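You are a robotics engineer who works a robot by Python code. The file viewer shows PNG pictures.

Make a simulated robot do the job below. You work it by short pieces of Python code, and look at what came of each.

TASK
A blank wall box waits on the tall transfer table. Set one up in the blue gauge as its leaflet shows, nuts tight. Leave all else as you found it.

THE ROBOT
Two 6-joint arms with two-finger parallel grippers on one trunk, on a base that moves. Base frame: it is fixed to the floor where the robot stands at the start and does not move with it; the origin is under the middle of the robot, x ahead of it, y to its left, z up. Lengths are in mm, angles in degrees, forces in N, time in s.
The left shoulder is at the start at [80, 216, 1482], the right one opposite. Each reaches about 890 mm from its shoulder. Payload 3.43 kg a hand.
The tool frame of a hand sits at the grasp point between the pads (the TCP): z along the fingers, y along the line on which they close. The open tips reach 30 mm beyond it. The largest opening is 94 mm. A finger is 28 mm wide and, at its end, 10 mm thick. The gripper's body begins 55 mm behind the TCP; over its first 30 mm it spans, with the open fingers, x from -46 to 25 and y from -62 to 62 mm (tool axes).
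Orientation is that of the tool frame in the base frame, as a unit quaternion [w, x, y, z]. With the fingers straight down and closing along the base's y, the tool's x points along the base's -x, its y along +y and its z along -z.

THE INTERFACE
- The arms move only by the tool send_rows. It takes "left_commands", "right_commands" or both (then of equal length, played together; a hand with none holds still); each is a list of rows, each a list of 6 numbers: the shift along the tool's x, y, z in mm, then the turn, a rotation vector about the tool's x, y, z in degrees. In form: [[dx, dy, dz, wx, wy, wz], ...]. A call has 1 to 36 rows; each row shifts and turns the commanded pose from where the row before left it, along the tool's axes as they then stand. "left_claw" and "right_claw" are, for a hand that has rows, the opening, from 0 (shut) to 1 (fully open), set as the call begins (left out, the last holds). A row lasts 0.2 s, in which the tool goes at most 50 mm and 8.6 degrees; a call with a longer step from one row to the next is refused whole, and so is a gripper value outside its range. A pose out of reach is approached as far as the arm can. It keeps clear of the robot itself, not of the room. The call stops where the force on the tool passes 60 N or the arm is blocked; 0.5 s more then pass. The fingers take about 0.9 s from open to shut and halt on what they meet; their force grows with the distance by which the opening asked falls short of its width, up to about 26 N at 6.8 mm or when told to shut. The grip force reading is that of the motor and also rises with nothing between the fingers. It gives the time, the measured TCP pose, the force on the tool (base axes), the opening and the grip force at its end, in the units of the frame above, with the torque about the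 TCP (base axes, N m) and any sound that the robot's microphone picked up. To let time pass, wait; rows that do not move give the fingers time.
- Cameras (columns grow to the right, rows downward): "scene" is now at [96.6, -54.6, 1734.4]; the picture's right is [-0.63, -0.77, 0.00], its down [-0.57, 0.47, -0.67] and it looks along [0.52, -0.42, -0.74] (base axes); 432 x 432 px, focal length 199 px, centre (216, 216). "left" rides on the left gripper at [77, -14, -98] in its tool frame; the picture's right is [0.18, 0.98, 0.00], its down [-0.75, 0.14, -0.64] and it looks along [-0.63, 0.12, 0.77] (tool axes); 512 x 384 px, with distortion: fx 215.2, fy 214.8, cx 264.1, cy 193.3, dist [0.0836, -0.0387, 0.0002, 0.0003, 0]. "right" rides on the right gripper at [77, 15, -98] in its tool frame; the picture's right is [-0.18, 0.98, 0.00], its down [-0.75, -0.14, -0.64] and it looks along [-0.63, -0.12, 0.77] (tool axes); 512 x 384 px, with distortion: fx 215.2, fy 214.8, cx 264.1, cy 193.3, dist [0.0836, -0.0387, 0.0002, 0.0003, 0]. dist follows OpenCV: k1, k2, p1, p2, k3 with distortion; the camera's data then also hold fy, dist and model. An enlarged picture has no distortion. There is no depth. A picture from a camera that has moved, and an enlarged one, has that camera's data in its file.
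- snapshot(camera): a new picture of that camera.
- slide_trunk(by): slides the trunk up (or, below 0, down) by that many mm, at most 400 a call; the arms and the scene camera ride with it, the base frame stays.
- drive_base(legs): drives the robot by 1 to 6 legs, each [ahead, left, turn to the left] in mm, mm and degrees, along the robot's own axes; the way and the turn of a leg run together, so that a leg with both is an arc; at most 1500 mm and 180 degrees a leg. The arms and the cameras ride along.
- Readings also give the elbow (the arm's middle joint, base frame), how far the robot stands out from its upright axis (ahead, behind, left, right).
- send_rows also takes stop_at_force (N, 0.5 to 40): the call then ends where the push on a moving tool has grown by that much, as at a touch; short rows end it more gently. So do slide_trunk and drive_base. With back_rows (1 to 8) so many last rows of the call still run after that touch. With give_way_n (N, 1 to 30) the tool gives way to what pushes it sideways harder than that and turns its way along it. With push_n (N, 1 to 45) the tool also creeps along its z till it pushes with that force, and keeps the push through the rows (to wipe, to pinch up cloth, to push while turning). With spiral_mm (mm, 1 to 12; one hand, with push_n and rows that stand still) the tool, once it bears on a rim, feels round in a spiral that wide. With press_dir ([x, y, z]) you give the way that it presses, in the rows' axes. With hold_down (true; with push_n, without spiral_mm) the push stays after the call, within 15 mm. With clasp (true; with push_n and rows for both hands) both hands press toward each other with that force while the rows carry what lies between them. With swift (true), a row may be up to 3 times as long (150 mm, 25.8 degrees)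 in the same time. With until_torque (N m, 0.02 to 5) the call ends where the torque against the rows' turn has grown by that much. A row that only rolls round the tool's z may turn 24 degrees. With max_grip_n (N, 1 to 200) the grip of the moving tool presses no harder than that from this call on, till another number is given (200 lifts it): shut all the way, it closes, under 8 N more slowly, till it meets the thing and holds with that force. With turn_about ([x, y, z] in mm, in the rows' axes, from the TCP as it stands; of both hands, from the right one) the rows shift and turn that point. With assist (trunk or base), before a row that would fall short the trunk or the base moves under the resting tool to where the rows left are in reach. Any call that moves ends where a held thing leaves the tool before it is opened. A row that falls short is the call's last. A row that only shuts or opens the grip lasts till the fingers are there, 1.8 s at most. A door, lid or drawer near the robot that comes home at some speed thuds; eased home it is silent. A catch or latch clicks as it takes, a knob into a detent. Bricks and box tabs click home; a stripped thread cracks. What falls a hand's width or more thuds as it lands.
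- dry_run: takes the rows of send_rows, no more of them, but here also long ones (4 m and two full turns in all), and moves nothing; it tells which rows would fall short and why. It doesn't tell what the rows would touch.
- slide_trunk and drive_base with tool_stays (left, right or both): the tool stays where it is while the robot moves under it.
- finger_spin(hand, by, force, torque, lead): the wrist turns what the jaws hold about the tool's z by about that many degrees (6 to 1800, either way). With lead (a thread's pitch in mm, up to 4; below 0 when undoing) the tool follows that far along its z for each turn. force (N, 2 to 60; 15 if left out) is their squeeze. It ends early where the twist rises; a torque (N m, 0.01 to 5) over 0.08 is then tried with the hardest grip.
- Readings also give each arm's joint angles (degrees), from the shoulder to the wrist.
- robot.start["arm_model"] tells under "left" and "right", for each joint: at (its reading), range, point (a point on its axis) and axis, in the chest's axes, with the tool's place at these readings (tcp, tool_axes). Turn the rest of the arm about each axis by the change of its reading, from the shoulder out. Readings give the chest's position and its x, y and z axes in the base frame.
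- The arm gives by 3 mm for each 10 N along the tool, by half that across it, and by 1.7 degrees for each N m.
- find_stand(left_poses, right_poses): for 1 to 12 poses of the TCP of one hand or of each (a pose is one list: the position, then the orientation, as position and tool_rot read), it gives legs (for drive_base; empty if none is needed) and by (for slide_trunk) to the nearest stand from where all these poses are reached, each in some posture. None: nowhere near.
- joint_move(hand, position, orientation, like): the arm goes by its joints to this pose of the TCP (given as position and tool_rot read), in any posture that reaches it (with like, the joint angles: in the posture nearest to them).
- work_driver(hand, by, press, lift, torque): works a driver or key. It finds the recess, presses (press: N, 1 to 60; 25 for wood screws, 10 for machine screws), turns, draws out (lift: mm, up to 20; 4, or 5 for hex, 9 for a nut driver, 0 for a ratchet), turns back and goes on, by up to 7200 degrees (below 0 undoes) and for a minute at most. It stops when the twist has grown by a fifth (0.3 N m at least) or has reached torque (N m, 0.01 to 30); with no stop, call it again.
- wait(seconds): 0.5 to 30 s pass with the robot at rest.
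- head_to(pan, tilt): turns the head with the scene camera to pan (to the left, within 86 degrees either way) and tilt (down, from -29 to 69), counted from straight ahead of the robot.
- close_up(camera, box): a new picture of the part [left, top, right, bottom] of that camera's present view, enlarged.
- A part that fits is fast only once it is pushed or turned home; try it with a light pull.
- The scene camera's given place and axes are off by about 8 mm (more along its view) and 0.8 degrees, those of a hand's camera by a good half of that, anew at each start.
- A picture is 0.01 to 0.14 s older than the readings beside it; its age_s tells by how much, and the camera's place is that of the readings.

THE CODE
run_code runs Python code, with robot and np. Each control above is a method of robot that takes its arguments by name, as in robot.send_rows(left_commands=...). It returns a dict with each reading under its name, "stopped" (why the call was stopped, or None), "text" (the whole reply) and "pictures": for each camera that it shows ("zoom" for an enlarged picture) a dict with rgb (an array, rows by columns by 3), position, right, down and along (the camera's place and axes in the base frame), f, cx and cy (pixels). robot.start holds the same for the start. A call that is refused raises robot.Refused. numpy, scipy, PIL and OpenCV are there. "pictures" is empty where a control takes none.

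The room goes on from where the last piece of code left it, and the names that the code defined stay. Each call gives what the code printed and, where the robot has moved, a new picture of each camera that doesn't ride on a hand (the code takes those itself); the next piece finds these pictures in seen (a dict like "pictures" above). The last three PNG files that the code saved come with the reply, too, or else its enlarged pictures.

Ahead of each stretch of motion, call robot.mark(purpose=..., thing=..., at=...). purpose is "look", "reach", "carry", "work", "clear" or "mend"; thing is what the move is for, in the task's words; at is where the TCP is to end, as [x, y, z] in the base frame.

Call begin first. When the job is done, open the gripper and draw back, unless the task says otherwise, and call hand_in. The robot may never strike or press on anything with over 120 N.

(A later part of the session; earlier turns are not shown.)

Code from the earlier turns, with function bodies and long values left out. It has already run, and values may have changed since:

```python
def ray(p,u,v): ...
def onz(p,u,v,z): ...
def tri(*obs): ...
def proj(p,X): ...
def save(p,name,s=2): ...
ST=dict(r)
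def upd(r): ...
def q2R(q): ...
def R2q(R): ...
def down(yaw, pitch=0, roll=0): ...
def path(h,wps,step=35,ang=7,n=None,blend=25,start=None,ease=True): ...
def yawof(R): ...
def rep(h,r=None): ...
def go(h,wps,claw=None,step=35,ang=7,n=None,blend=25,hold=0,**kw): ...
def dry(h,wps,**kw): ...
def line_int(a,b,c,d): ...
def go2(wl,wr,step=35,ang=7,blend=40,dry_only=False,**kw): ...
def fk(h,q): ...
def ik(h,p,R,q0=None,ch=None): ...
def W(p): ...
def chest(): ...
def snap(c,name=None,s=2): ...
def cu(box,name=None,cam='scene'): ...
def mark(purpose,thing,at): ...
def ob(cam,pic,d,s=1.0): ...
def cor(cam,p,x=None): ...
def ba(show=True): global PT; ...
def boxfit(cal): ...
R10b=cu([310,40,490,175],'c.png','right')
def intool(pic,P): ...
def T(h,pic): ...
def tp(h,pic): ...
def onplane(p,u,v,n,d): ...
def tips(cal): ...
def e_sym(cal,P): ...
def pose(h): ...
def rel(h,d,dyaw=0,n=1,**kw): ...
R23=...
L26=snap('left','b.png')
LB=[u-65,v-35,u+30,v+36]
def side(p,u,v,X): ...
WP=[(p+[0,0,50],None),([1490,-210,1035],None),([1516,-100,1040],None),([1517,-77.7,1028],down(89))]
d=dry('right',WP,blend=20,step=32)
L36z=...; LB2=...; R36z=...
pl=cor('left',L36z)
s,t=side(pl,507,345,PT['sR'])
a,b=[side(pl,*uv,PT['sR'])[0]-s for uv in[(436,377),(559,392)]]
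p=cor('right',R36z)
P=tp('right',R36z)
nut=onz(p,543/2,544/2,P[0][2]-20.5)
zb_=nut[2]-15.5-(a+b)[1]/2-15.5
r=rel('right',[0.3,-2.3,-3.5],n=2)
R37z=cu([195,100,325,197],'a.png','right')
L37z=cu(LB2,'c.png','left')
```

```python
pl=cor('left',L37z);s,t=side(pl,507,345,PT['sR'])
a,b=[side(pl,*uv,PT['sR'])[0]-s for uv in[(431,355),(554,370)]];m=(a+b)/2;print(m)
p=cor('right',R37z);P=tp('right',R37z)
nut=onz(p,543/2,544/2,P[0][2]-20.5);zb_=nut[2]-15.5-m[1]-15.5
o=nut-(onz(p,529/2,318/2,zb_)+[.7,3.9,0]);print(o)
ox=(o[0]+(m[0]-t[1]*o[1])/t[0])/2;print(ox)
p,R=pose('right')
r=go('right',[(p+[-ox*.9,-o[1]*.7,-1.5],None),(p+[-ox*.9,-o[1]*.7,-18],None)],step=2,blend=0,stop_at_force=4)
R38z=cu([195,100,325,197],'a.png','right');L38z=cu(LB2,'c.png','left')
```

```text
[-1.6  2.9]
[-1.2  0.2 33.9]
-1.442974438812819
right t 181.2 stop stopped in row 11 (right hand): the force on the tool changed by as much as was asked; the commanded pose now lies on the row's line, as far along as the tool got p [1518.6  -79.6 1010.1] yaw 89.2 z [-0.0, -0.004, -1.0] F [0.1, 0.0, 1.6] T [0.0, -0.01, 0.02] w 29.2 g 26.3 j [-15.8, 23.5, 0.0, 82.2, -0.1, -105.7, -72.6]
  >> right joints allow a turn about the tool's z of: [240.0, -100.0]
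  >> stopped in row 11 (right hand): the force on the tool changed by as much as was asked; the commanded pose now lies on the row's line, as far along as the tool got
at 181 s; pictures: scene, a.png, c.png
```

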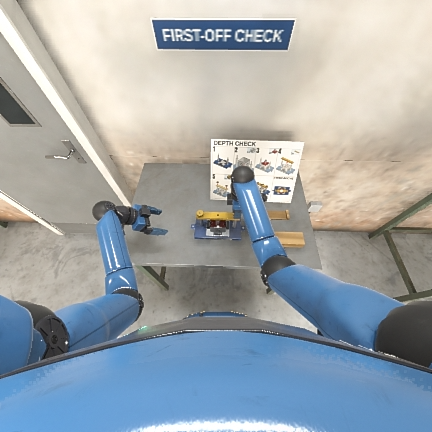

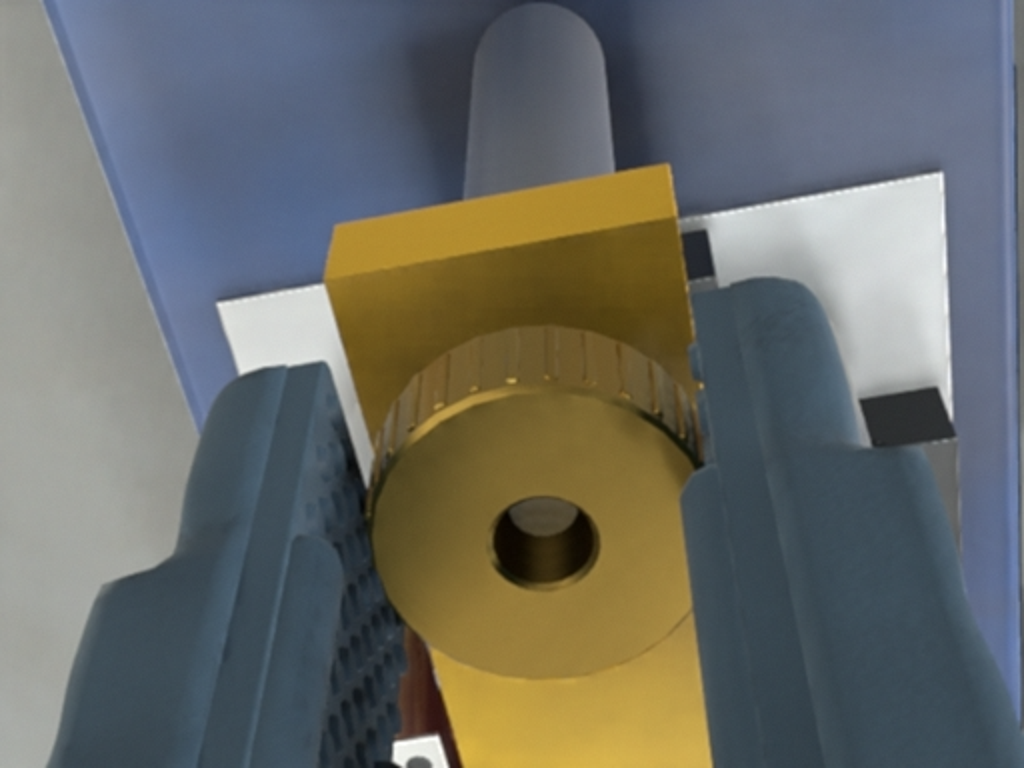

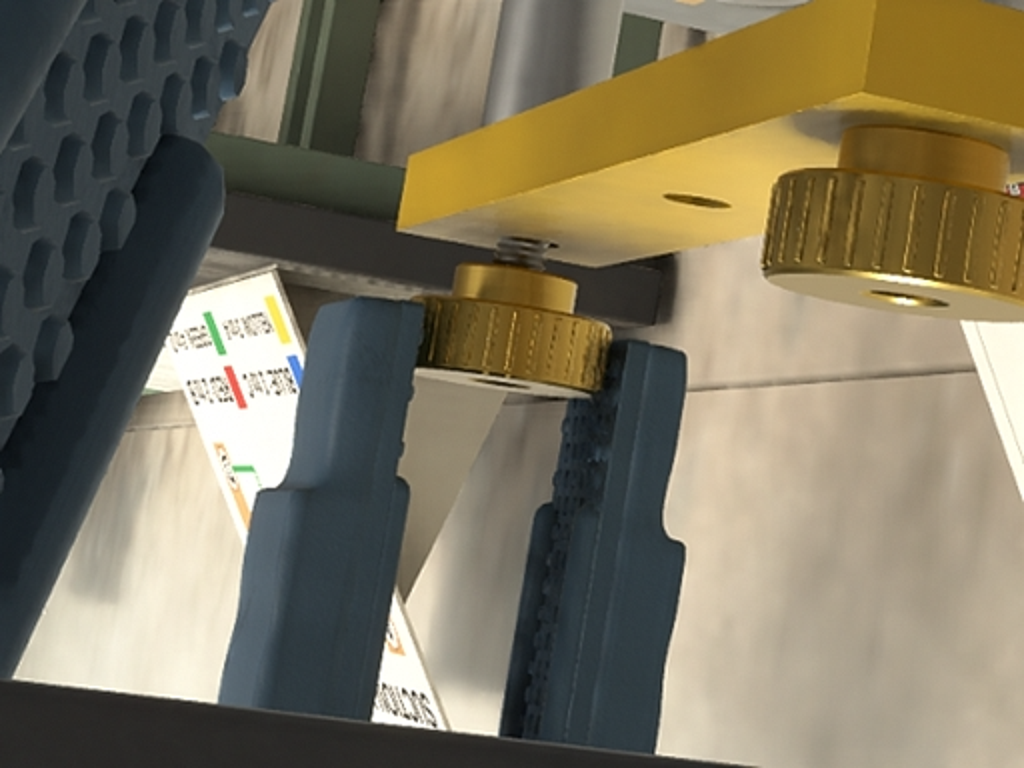

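```python
mark('work','second nut',[1518,-78,1004])
r=upd(robot.finger_spin(hand='right',by=1800,lead=1.25,torque=0.6));rep('right',r)
R39z=cu([195,100,325,197],'a.png','right');L39z=cu(LB,'c.png','left')
```

```text
right t 239.7 stop None p [1516.6  -77.3 1003.1] yaw -131.1 z [0.004, 0.001, -1.0] F [0.3, 0.4, 0.5] T [0.0, -0.03, 0.03] w 45.3 g 0.1 j [-16.1, 23.2, 0.0, 81.7, 0.0, -104.7, 148.1]
  >> left_mean force: [0.27, 0.08, -0.24]
  >> right_mean force: [-0.96, 0.28, 0.46]
  >> fingers rolled: 1480.0
  >> strokes: 9
at 240 s; pictures: scene, a.png, c.png
```

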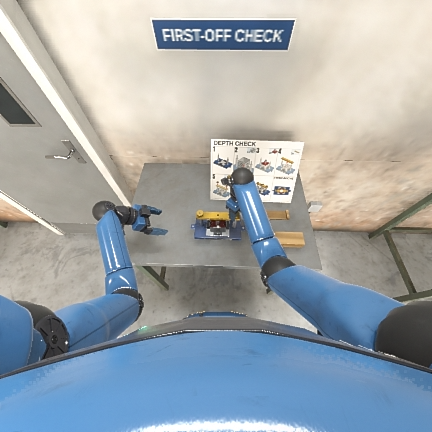

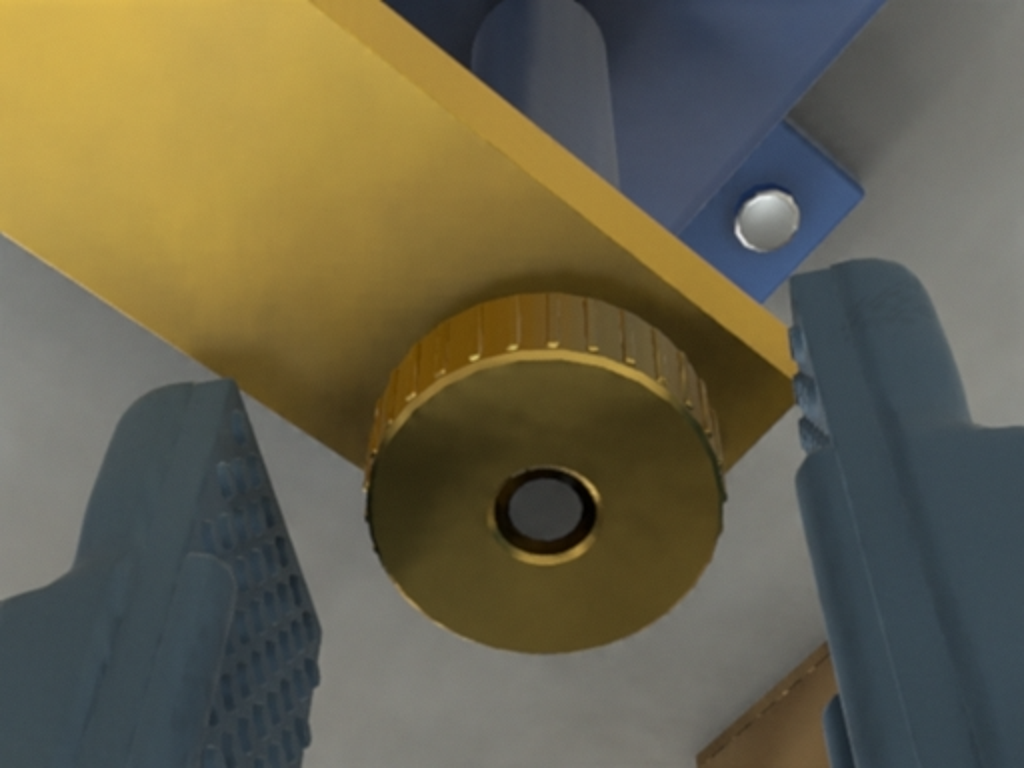

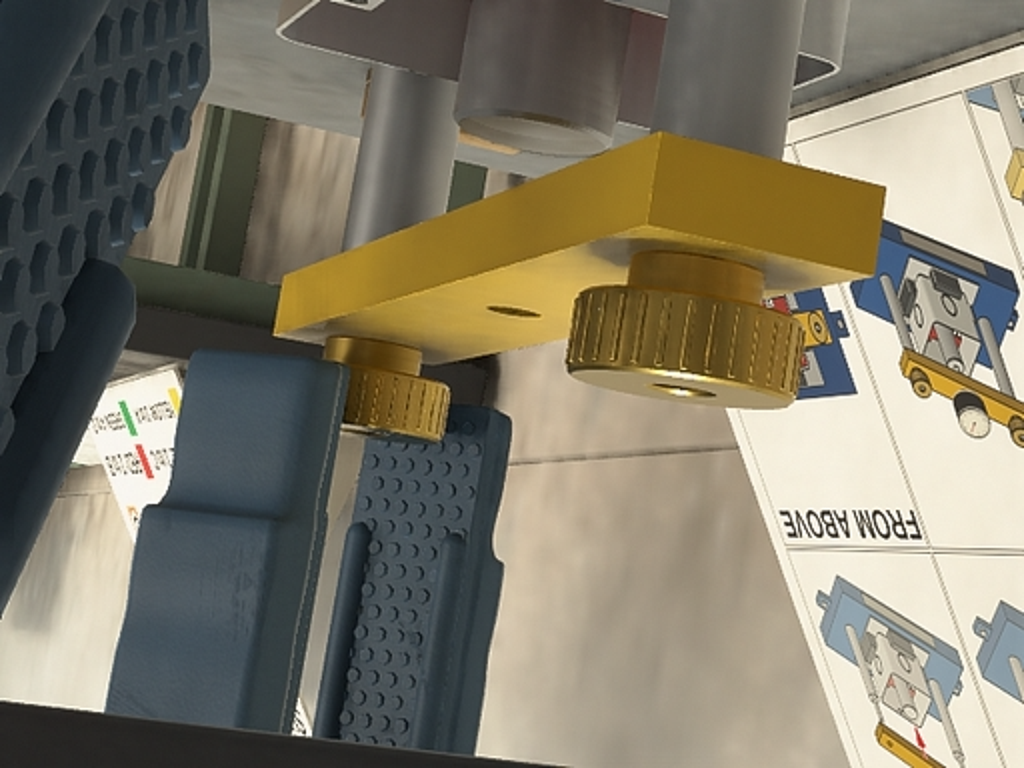

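```python
r=upd(robot.send_rows(right_commands=[[0,0,1/8,0,0,-22.5]]*8));rep('right',r)
r=upd(robot.finger_spin(hand='right',by=360,lead=1.25,torque=0.6));rep('right',r)
R40z=cu([195,100,325,197],'a.png','right');L40z=cu(LB,'c.png','left')
```

```text
right t 241.8 stop None p [1517.9  -76.4 1002.8] yaw 48.7 z [0.001, 0.0, -1.0] F [0.2, 0.3, -0.4] T [-0.02, 0.01, 0.03] w 45.3 g 0.1 j [-16.0, 23.3, 0.0, 81.4, -0.1, -104.6, -31.8]
  >> right joints allow a turn about the tool's z of: [200.0, -140.0]
right t 265.4 stop it turns too hard, or the strokes slip, at about 0.49 N m p [1518.5  -76.5 1001.9] yaw 129.3 z [0.0, -0.004, -1.0] F [0.3, 0.3, 0.2] T [-0.03, -0.01, -0.03] w 44.9 g 0.1 j [-16.1, 23.5, 0.0, 81.0, -0.2, -104.5, -112.3]
  >> left_mean force: [0.1, 0.01, -0.15]
  >> right_mean force: [0.18, 0.11, 0.61]
  >> fingers rolled: 208.0
  >> strokes: 5
  >> stopped: it turns too hard, or the strokes slip, at about 0.49 N m
at 265 s; pictures: scene, a.png, c.png
```

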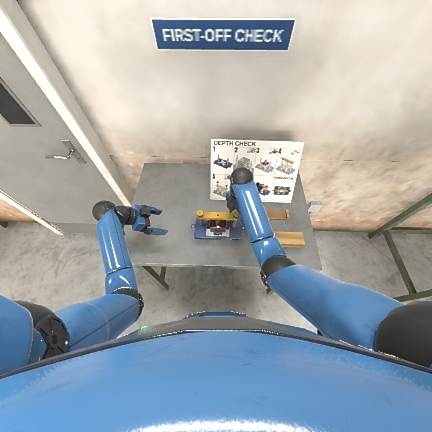

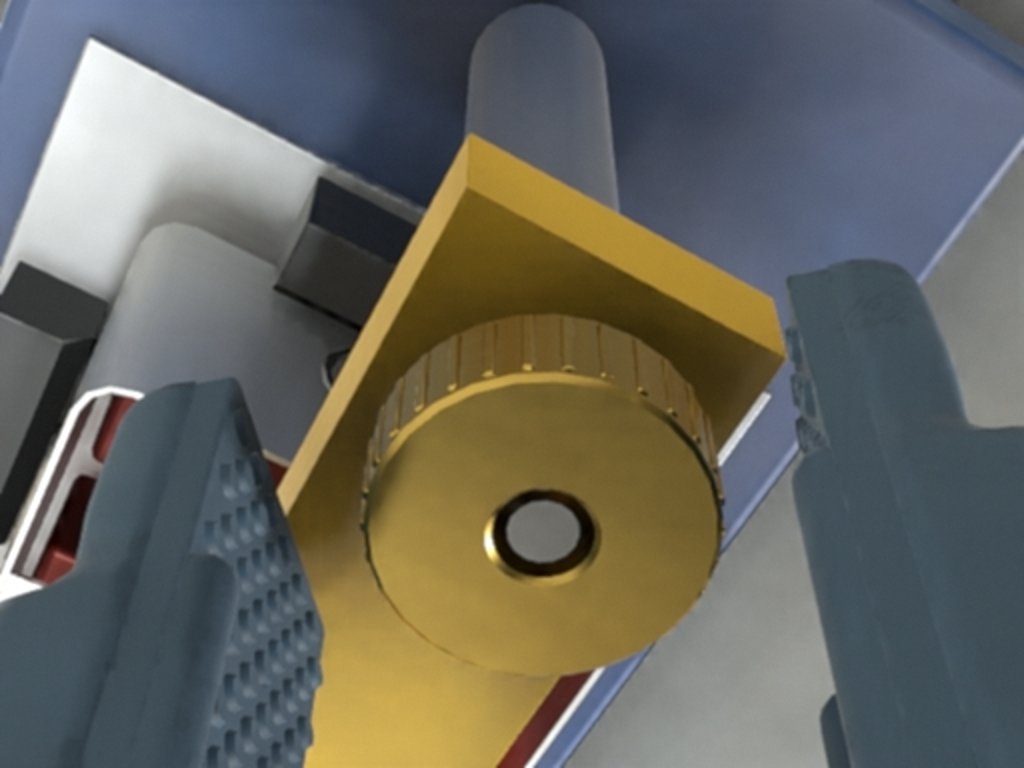

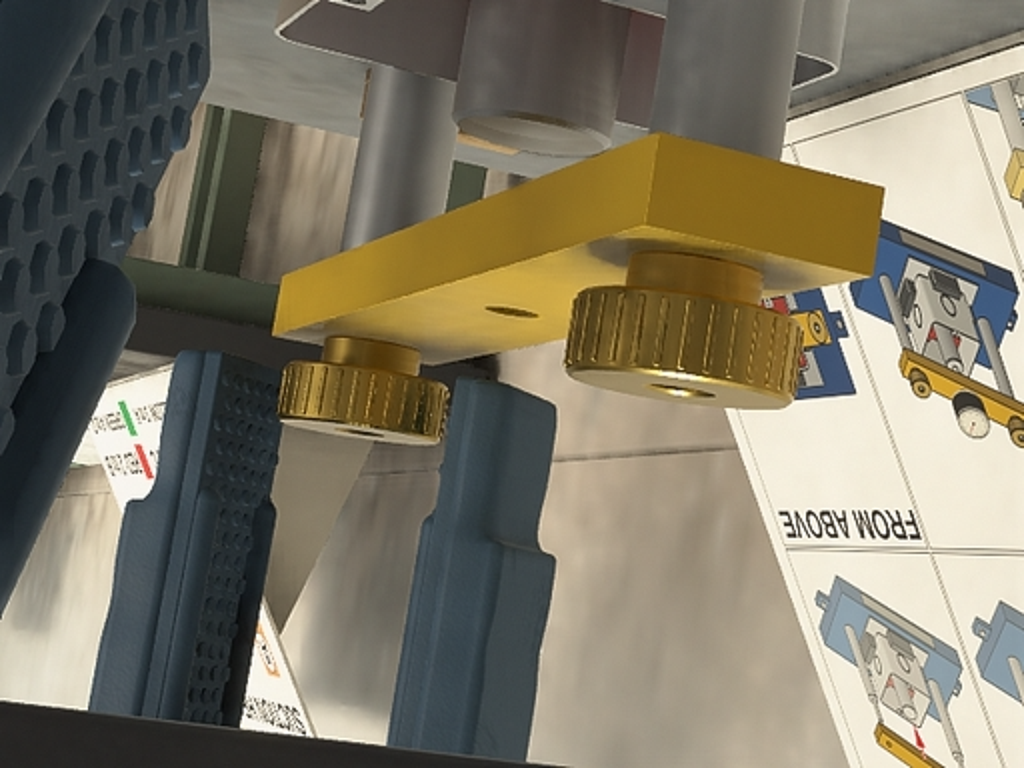

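```python
p,R=pose('right')
WP=[(p+[0,0,28],down(115)),([1475,-180,1015],down(40)),([1454.8,-228.7,962],down(-1))]
d=dry('right',WP,blend=20,step=32,ang=8.2)
if 'fall short' not in d['text']:
    mark('reach','dial',[1454.8,-228.7,924])
    r=go('right',WP,blend=20,step=32,ang=8.2,claw=0.72)
    R41z=cu([195,95,325,192],'b.png','right')
```

```text
17 every row is in reach
right t 269.2 stop None p [1454.5 -229.6  962.8] yaw -1.0 z [-0.001, 0.002, -1.0] F [0.2, 0.2, 0.2] T [0.03, -0.02, 0.04] w 68.0 g 0.1 j [2.2, 9.1, 0.0, 94.5, 0.2, -103.7, -0.2]
  >> right joints allow a turn about the tool's z of: [170.0, -170.0]
at 269 s; pictures: scene, b.png
```

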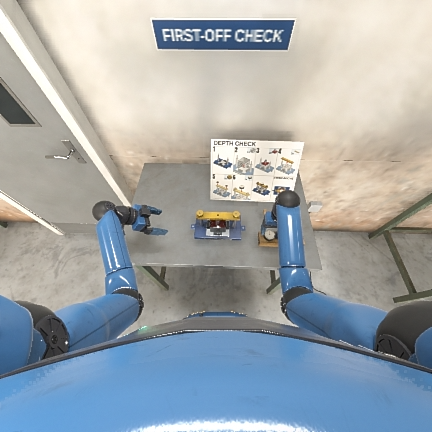

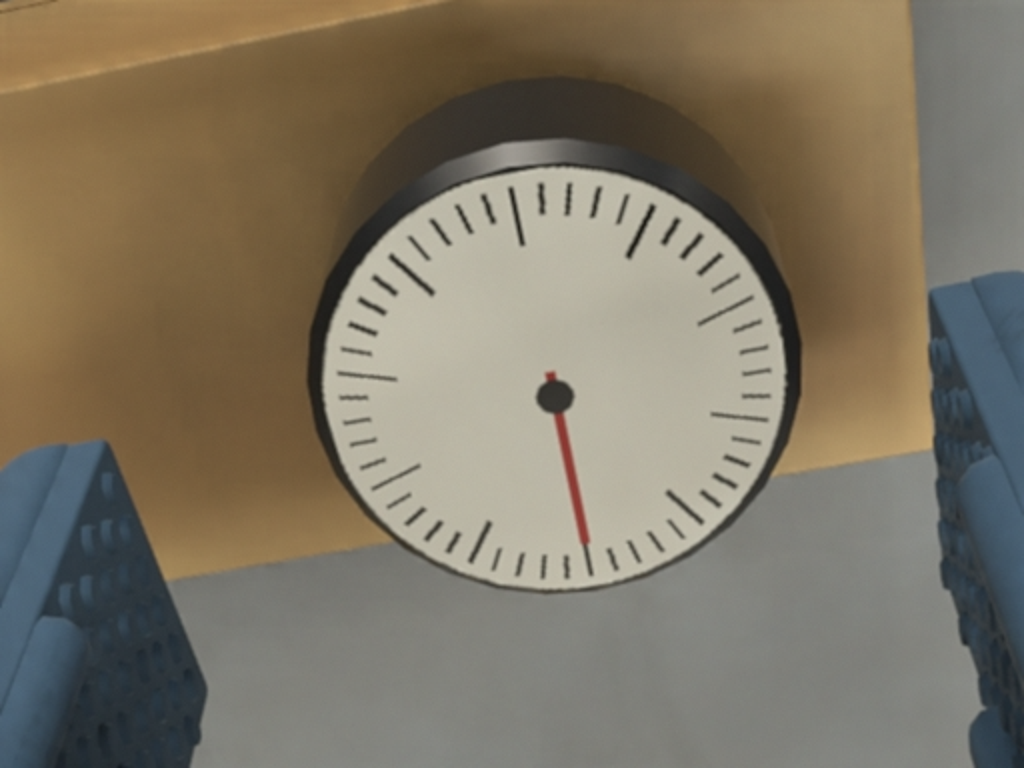

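```python
p=cor('right',R41z)
n,e=tri((p,555/2,396/2),(cor('right',R23),535/2,425/2),(cor('right',R10b),547/2,644/2));print(n,e)
n=onz(p,555/2,396/2,n[2]);dia=np.linalg.norm(onz(p,307/2,385/2,n[2]-2)-onz(p,802/2,365/2,n[2]-2));print(n,dia,'case bottom',onplane(p,520/2,78/2,[1,0,0],n[0]-dia/2))
r=go('right',[([n[0],n[1],925],down(-1))],step=15)
R42z=cu([195,120,325,217],'a.png','right')
r=upd(robot.send_rows(right_commands=[[0]*6],right_claw=0));rep('right',r)
R43z=cu([195,120,325,217],'b.png','right')
```

```text
[1454.2 -227.8  913.2] [0.4, 0.7, 0.4]
[1453.7 -227.8  913.2] 47.86969867451984 case bottom [1429.8 -226.1  894.4]
right t 270.3 stop None p [1455.3 -227.9  925.8] yaw -0.9 z [-0.004, 0.003, -1.0] F [0.6, -0.2, 0.3] T [-0.03, 0.02, -0.01] w 68.0 g 0.0 j [2.0, 8.7, 0.0, 88.2, 0.1, -97.1, -0.2]
  >> right joints allow a turn about the tool's z of: [170.0, -170.0]
right t 271.6 stop None p [1453.6 -226.9  924.3] yaw -0.8 z [-0.001, 0.001, -1.0] F [0.3, -0.5, 0.5] T [0.01, 0.03, -0.04] w 47.0 g 25.6 j [1.9, 8.5, 0.0, 88.4, 0.1, -96.9, -0.1]
  >> left_mean force: [0.09, -0.42, -0.12]
  >> right_mean force: [0.17, 0.08, 0.32]
  >> right joints allow a turn about the tool's z of: [170.0, -170.0]
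at 272 s; pictures: scene, a.png, b.png
```

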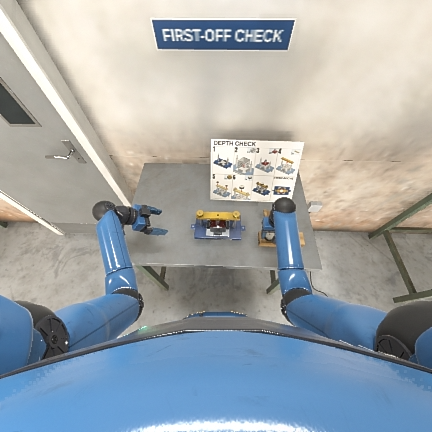

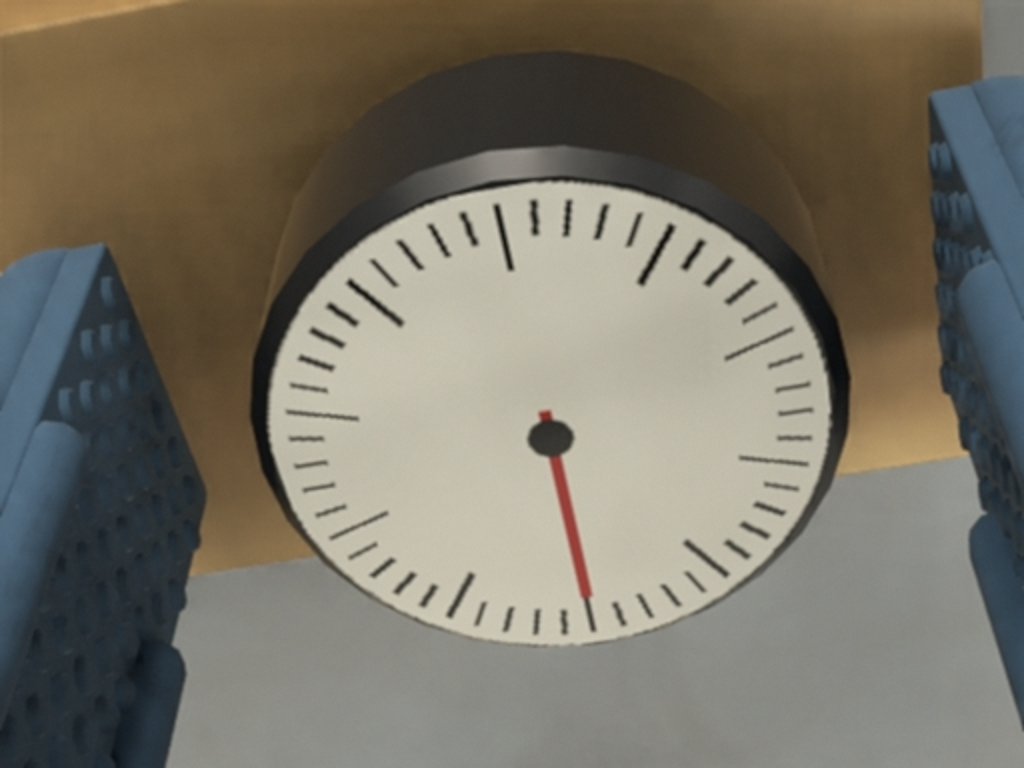

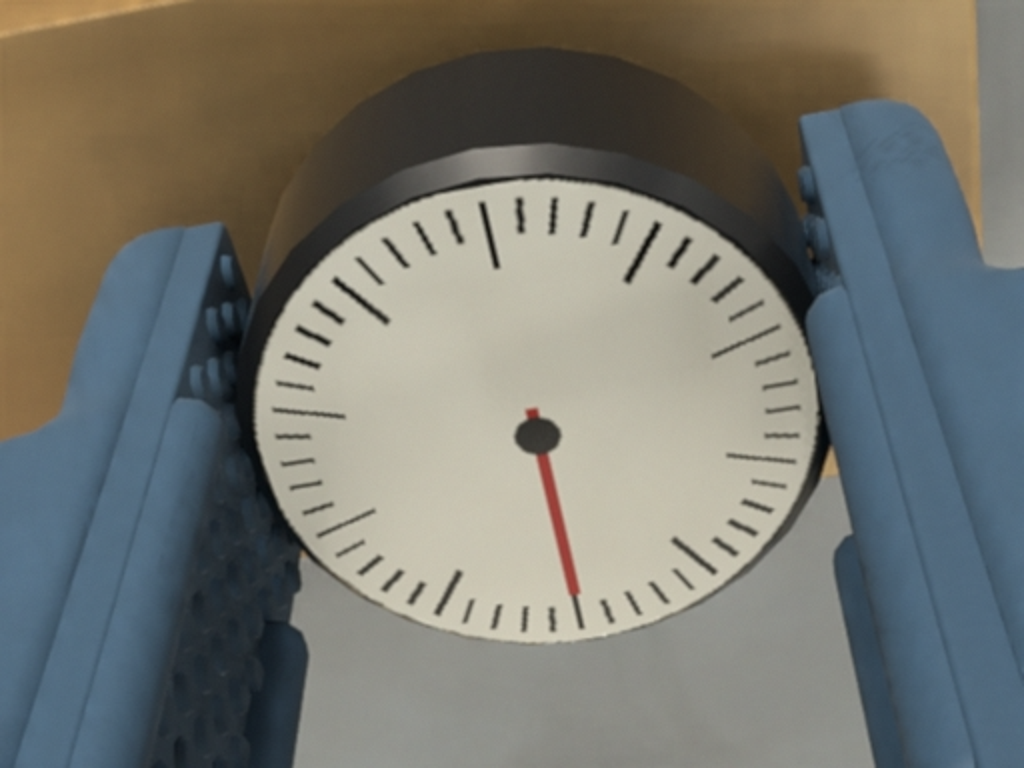

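```python
p,R=pose('right')
WP=[(p+[0,0,62],None),([1476,-90,1040],down(-1,5)),([1505,-20,1054],down(-1)),([1519.8,0.7,1052],down(-1))]
d=dry('right',WP,blend=15,step=28)
if 'fall short' not in d['text']:
    mark('carry','dial',[1519.8,0.7,1000])
    r=go('right',WP,blend=15,step=28)
    R44=snap('right','a.png');u,v=proj(cor('left',L26),[1519.8,0.7,975])[0];LB3=[u-40,v-30,u+40,v+30];L44z=cu(LB3,'c.png','left');G44=cu([188,180,248,240],'b.png')
```

```text
13 every row is in reach
right t 274.8 stop None p [1522.8    2.9 1049.9] yaw -1.0 z [-0.0, -0.004, -1.0] F [0.8, -0.7, -1.6] T [0.01, 0.02, -0.02] w 47.0 g 25.7 j [-24.3, 30.3, 0.0, 78.6, -0.3, -109.0, 26.1]
  >> right joints allow a turn about the tool's z of: [140.0, -190.0]
at 275 s; pictures: scene, a.png, c.png, b.png
```

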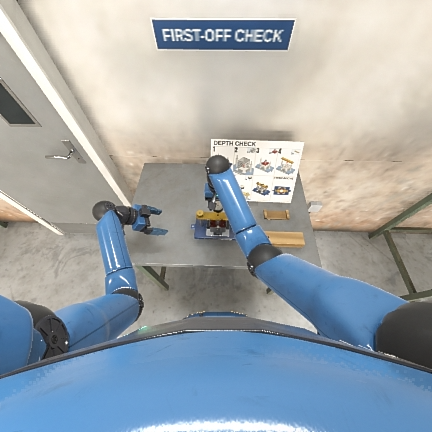

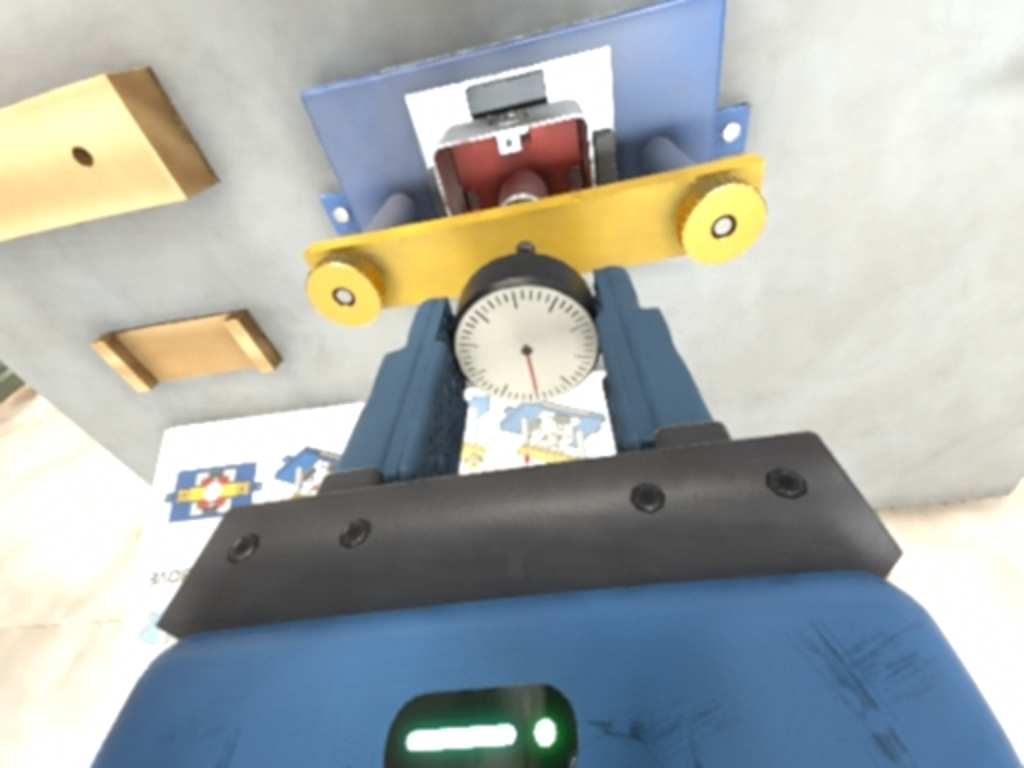

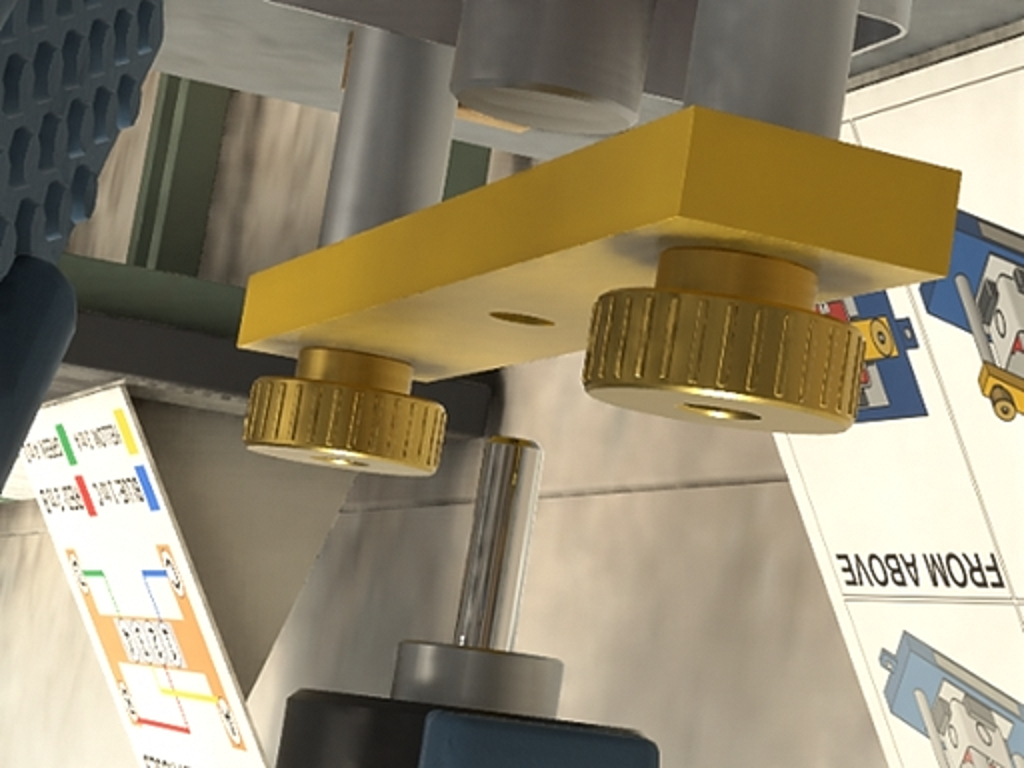

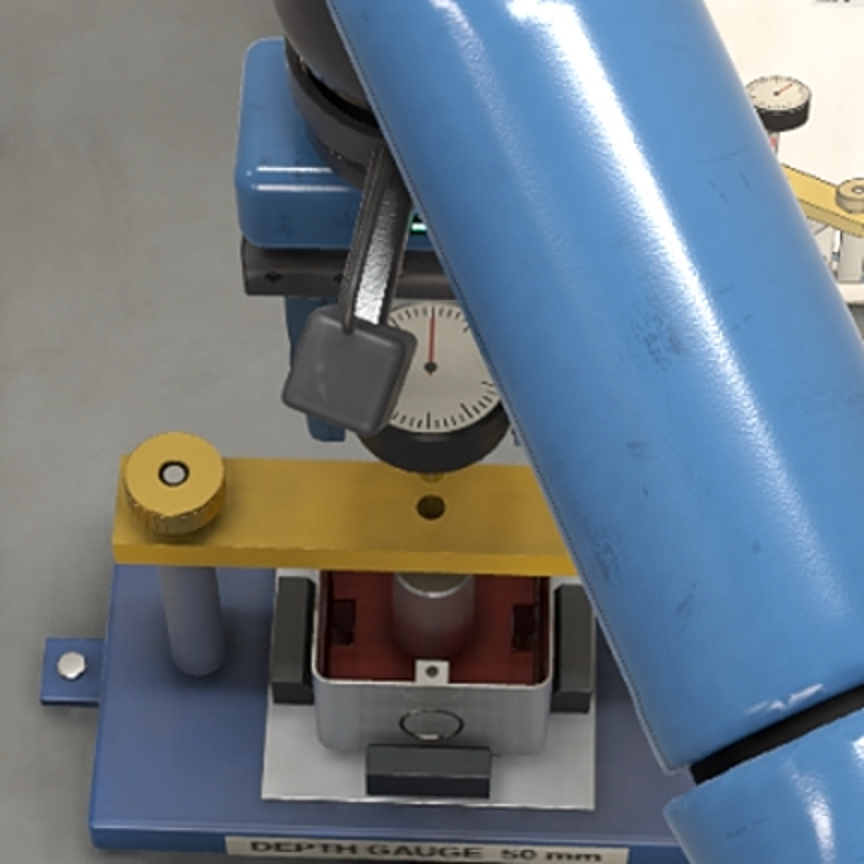

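```python
pl=cor('left',L44z);ps=cor('scene',G44);X=np.array([1519.8,0.7,965])
s,t=side(pl,522,318,X);a=side(pl,514,441,X)[0]-s;b=side(pl,482,648,X)[0]-s;print(a,b,np.round(t,2).tolist(),'hole dia',(side(pl,554,322,X)[0]-side(pl,490,314,X)[0]),'stem',(side(pl,544,455,X)[0]-side(pl,483,450,X)[0]))
print(tri((pl,514/2,441/2),(ps,431/2,471/2))[0]-tri((pl,522/2,318/2),(ps,431/2,507/2))[0])
R44z=cu([195,100,325,197],'a.png','right')
```

```text
[ 1.5 16.7] [ 1.6 44.8] [0.96, 0.29, 0.0] hole dia [ 8.6 -0.3] stem [ 8.1 -0.5]
[ 1.9  0.  16.9]
at 275 s; pictures: a.png
```

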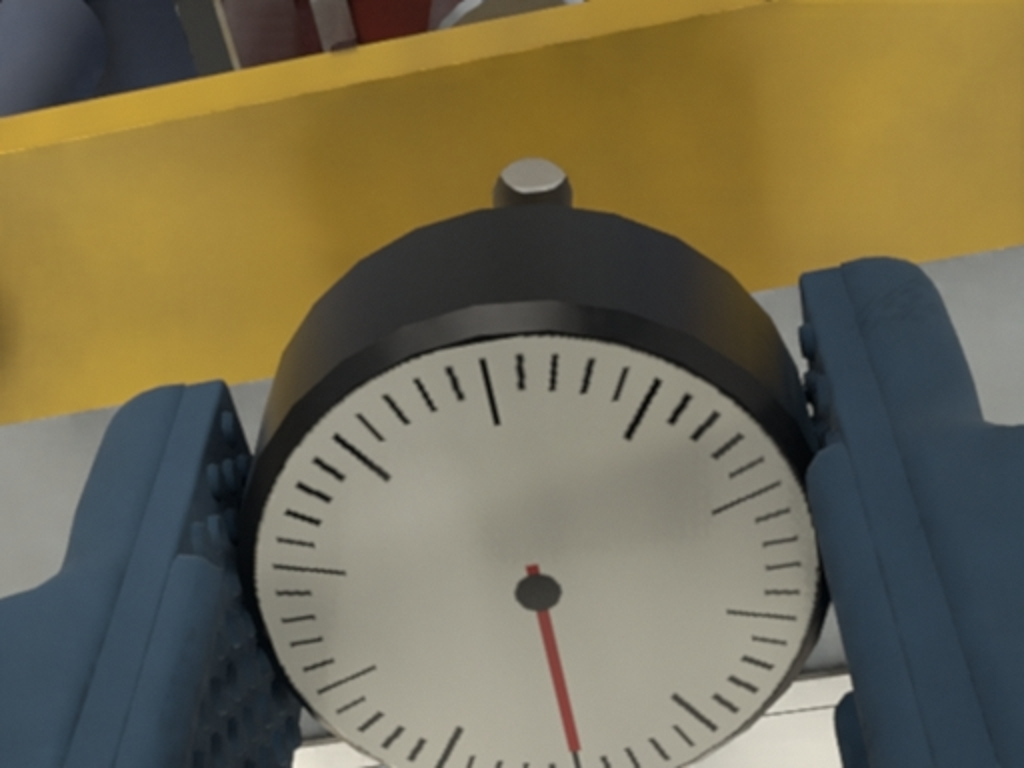

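```python
p=cor('right',R44z);P=tp('right',R44z);zb_=P[0][2]-67.5-16.7
hole=onz(p,533/2,198/2,zb_);tip=onz(p,538/2,592/2,P[0][2]-11.5)+P[1].apply([0,0,56]);print(tip-hole)
pf=cor('right',R44);mid=(onz(pf,344/2,296/2,zb_+15.5)+onz(pf,723/2,226/2,zb_+15.5))/2;print('mid-hole',mid-hole)
r=rel('right',[-2.0,-0.3,-14],n=4)
R45=snap('right','a.png');L45z=cu(LB3,'c.png','left');G45=cu([188,180,248,240],'b.png')
```

```text
[ 2.3  0.2 16.7]
mid-hole [-0.7 -0.9 15.5]
right t 276.0 stop None p [1519.6    3.  1036.1] yaw -1.0 z [0.001, -0.005, -1.0] F [0.4, 0.5, -1.0] T [-0.03, -0.04, 0.0] w 47.0 g 25.9 j [-24.3, 29.3, 0.0, 77.7, -0.3, -107.2, 26.1]
  >> right joints allow a turn about the tool's z of: [140.0, -190.0]
at 276 s; pictures: scene, a.png, c.png, b.png
```

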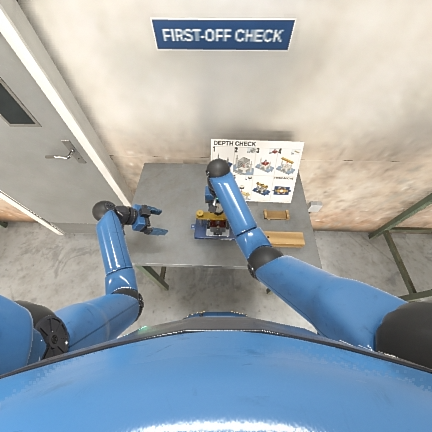

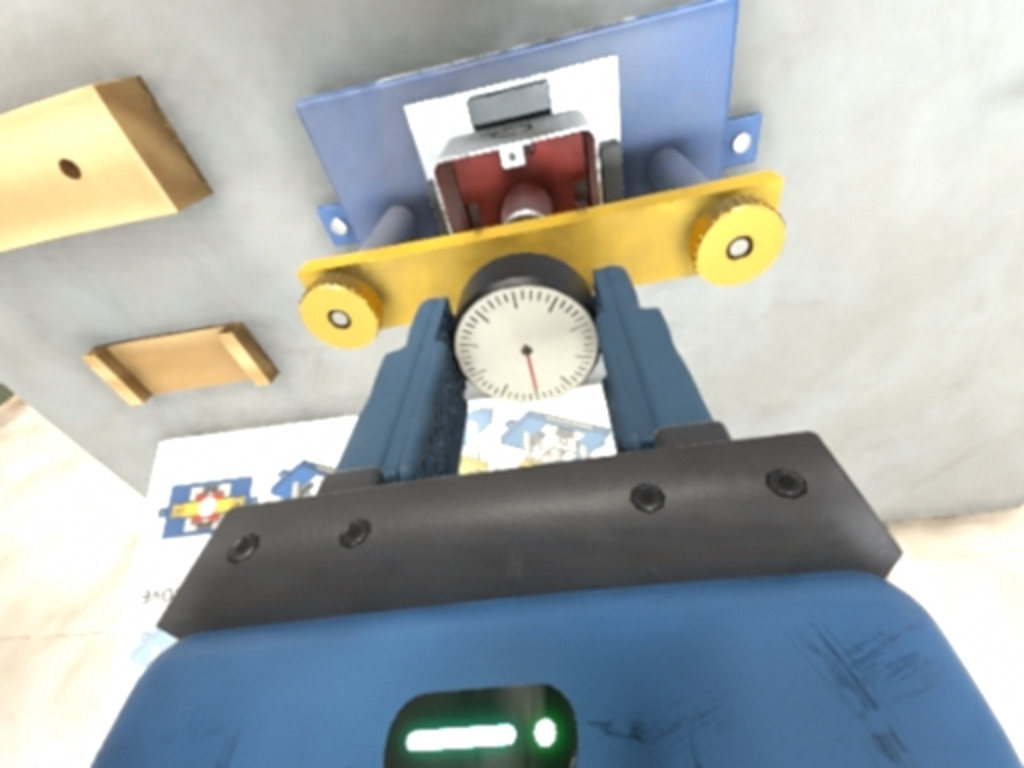

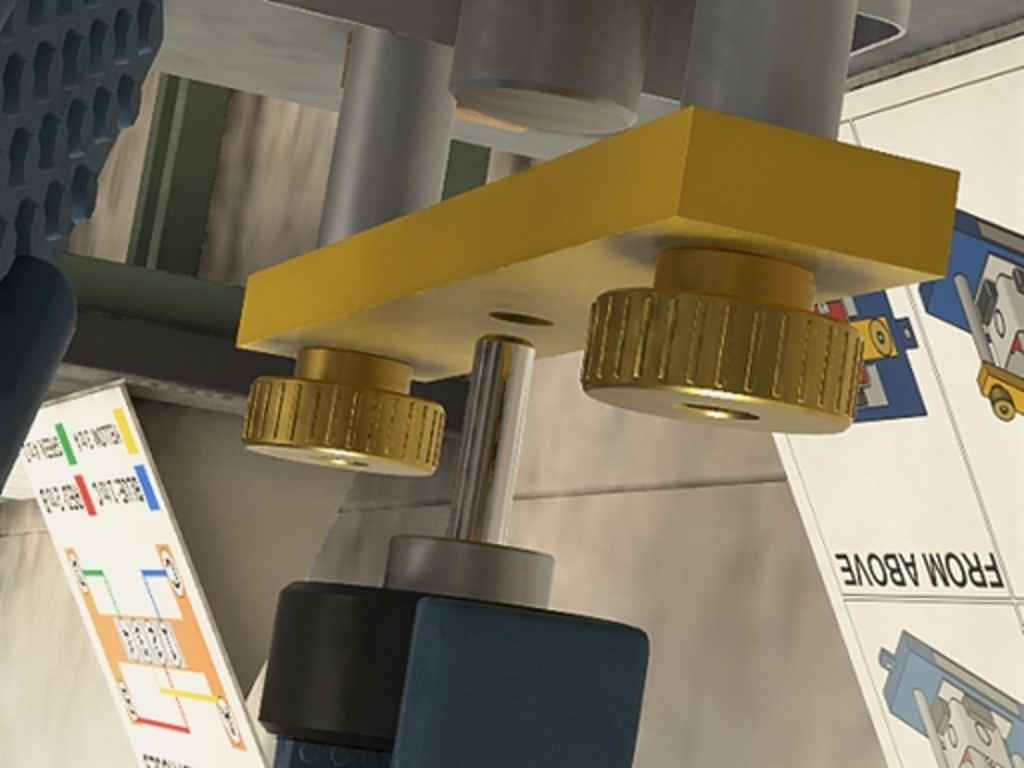

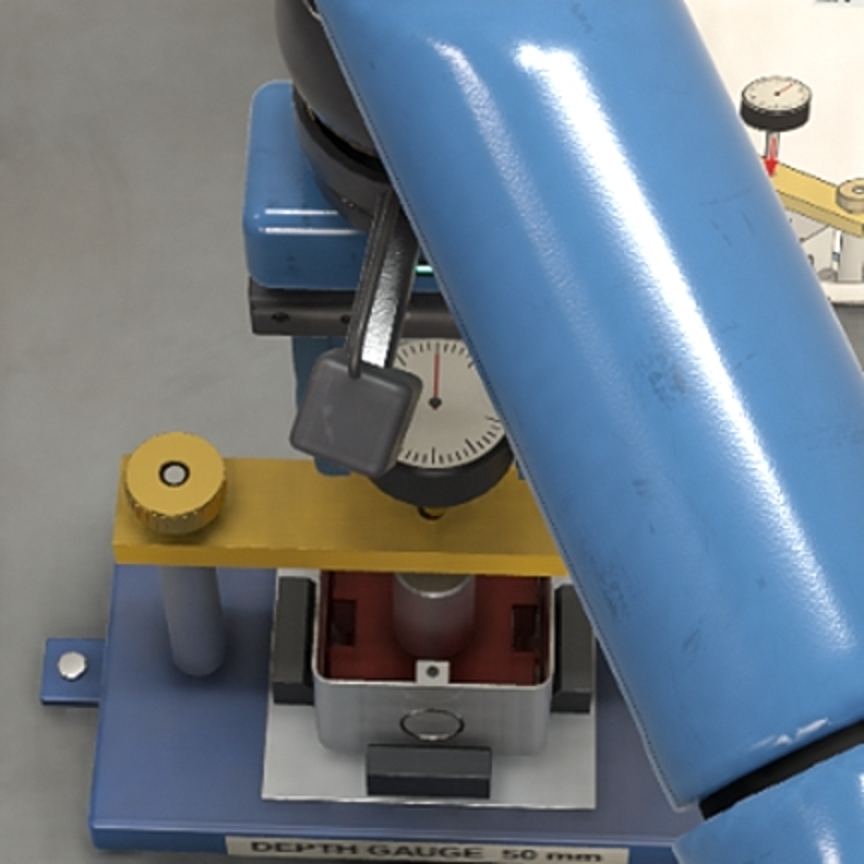

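```python
pl=cor('left',L45z);s,t=side(pl,521,318,X);a=side(pl,506,339,X)[0]-s;print(a)
pf=cor('right',R45);P=tp('right',R45);zb_=P[0][2]-67.5-a[1]
hole=(onz(pf,339/2,318/2,zb_+15.5)+onz(pf,740/2,247/2,zb_+15.5))/2+[.7,.9,0];tip=onz(pf,527/2,350/2,P[0][2]-11.5)+P[1].apply([0,0,56]);print(tip-hole)
p,R=pose('right')
r=go('right',[(p+[1.0,1.1,-1.2],None),(p+[1.0,1.1,-36],None)],step=2.5,blend=0,stop_at_force=7)
L46z=cu(LB3,'c.png','left');G46=cu([188,180,248,240],'b.png')
```

```text
[-1.5  3.2]
[ -0.9  -1.  -12.3]
right t 279.3 stop None p [1520.7    3.  1004.8] yaw -1.1 z [0.003, -0.001, -1.0] F [-1.1, -0.2, 1.7] T [-0.05, 0.03, -0.01] w 47.0 g 26.4 j [-24.2, 28.7, 0.0, 73.0, -0.2, -101.6, 26.1]
  >> right joints allow a turn about the tool's z of: [140.0, -190.0]
at 279 s; pictures: scene, c.png, b.png
```

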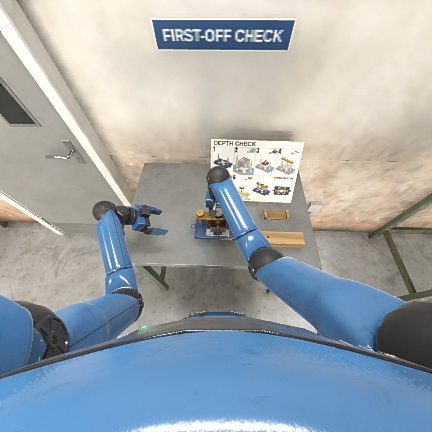

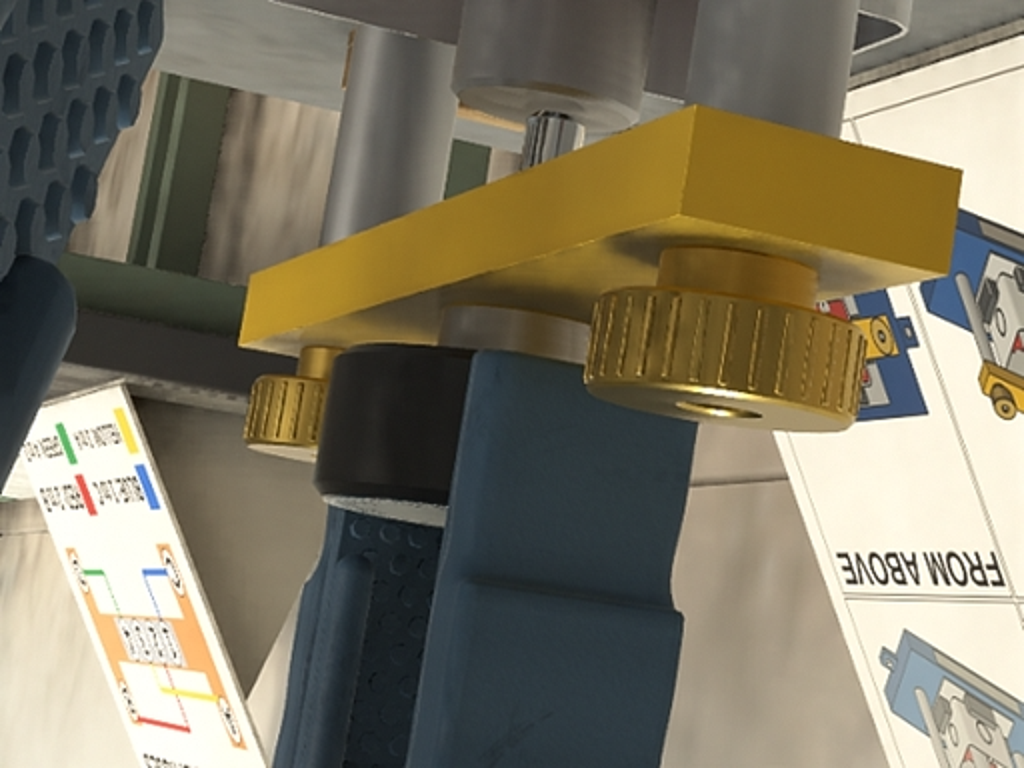

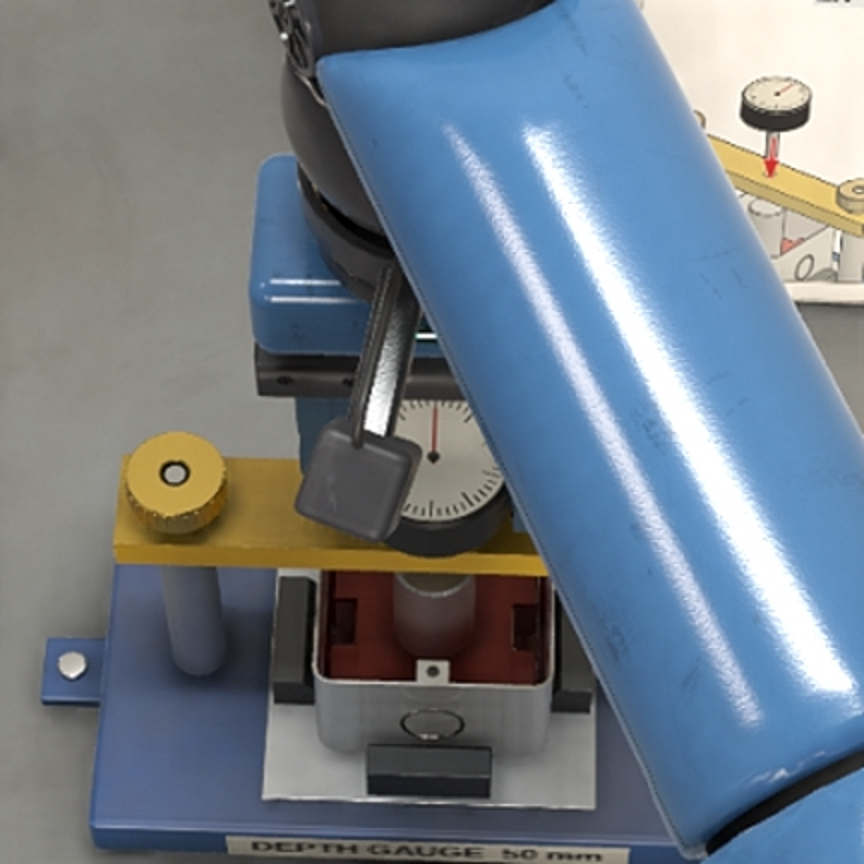

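```python
mark('work','dial',[1520,2,1003])
r=upd(robot.send_rows(right_commands=[[0]*6]*5,push_n=15));rep('right',r)
L47z=cu(LB3,'c.png','left');R47z=cu([195,100,325,197],'a.png','right')
```

```text
right t 280.5 stop None p [1520.7    3.  1004.8] yaw -1.1 z [0.004, 0.0, -1.0] F [0.4, -0.2, 13.5] T [-0.07, -0.09, 0.01] w 47.0 g 26.0 j [-24.1, 28.9, 0.0, 72.6, -0.1, -101.4, 26.0]
  >> left_mean force: [-0.05, 0.14, -0.19]
  >> right_mean force: [-0.71, -0.28, 12.58]
  >> right joints allow a turn about the tool's z of: [140.0, -190.0]
at 281 s; pictures: scene, c.png, a.png
```

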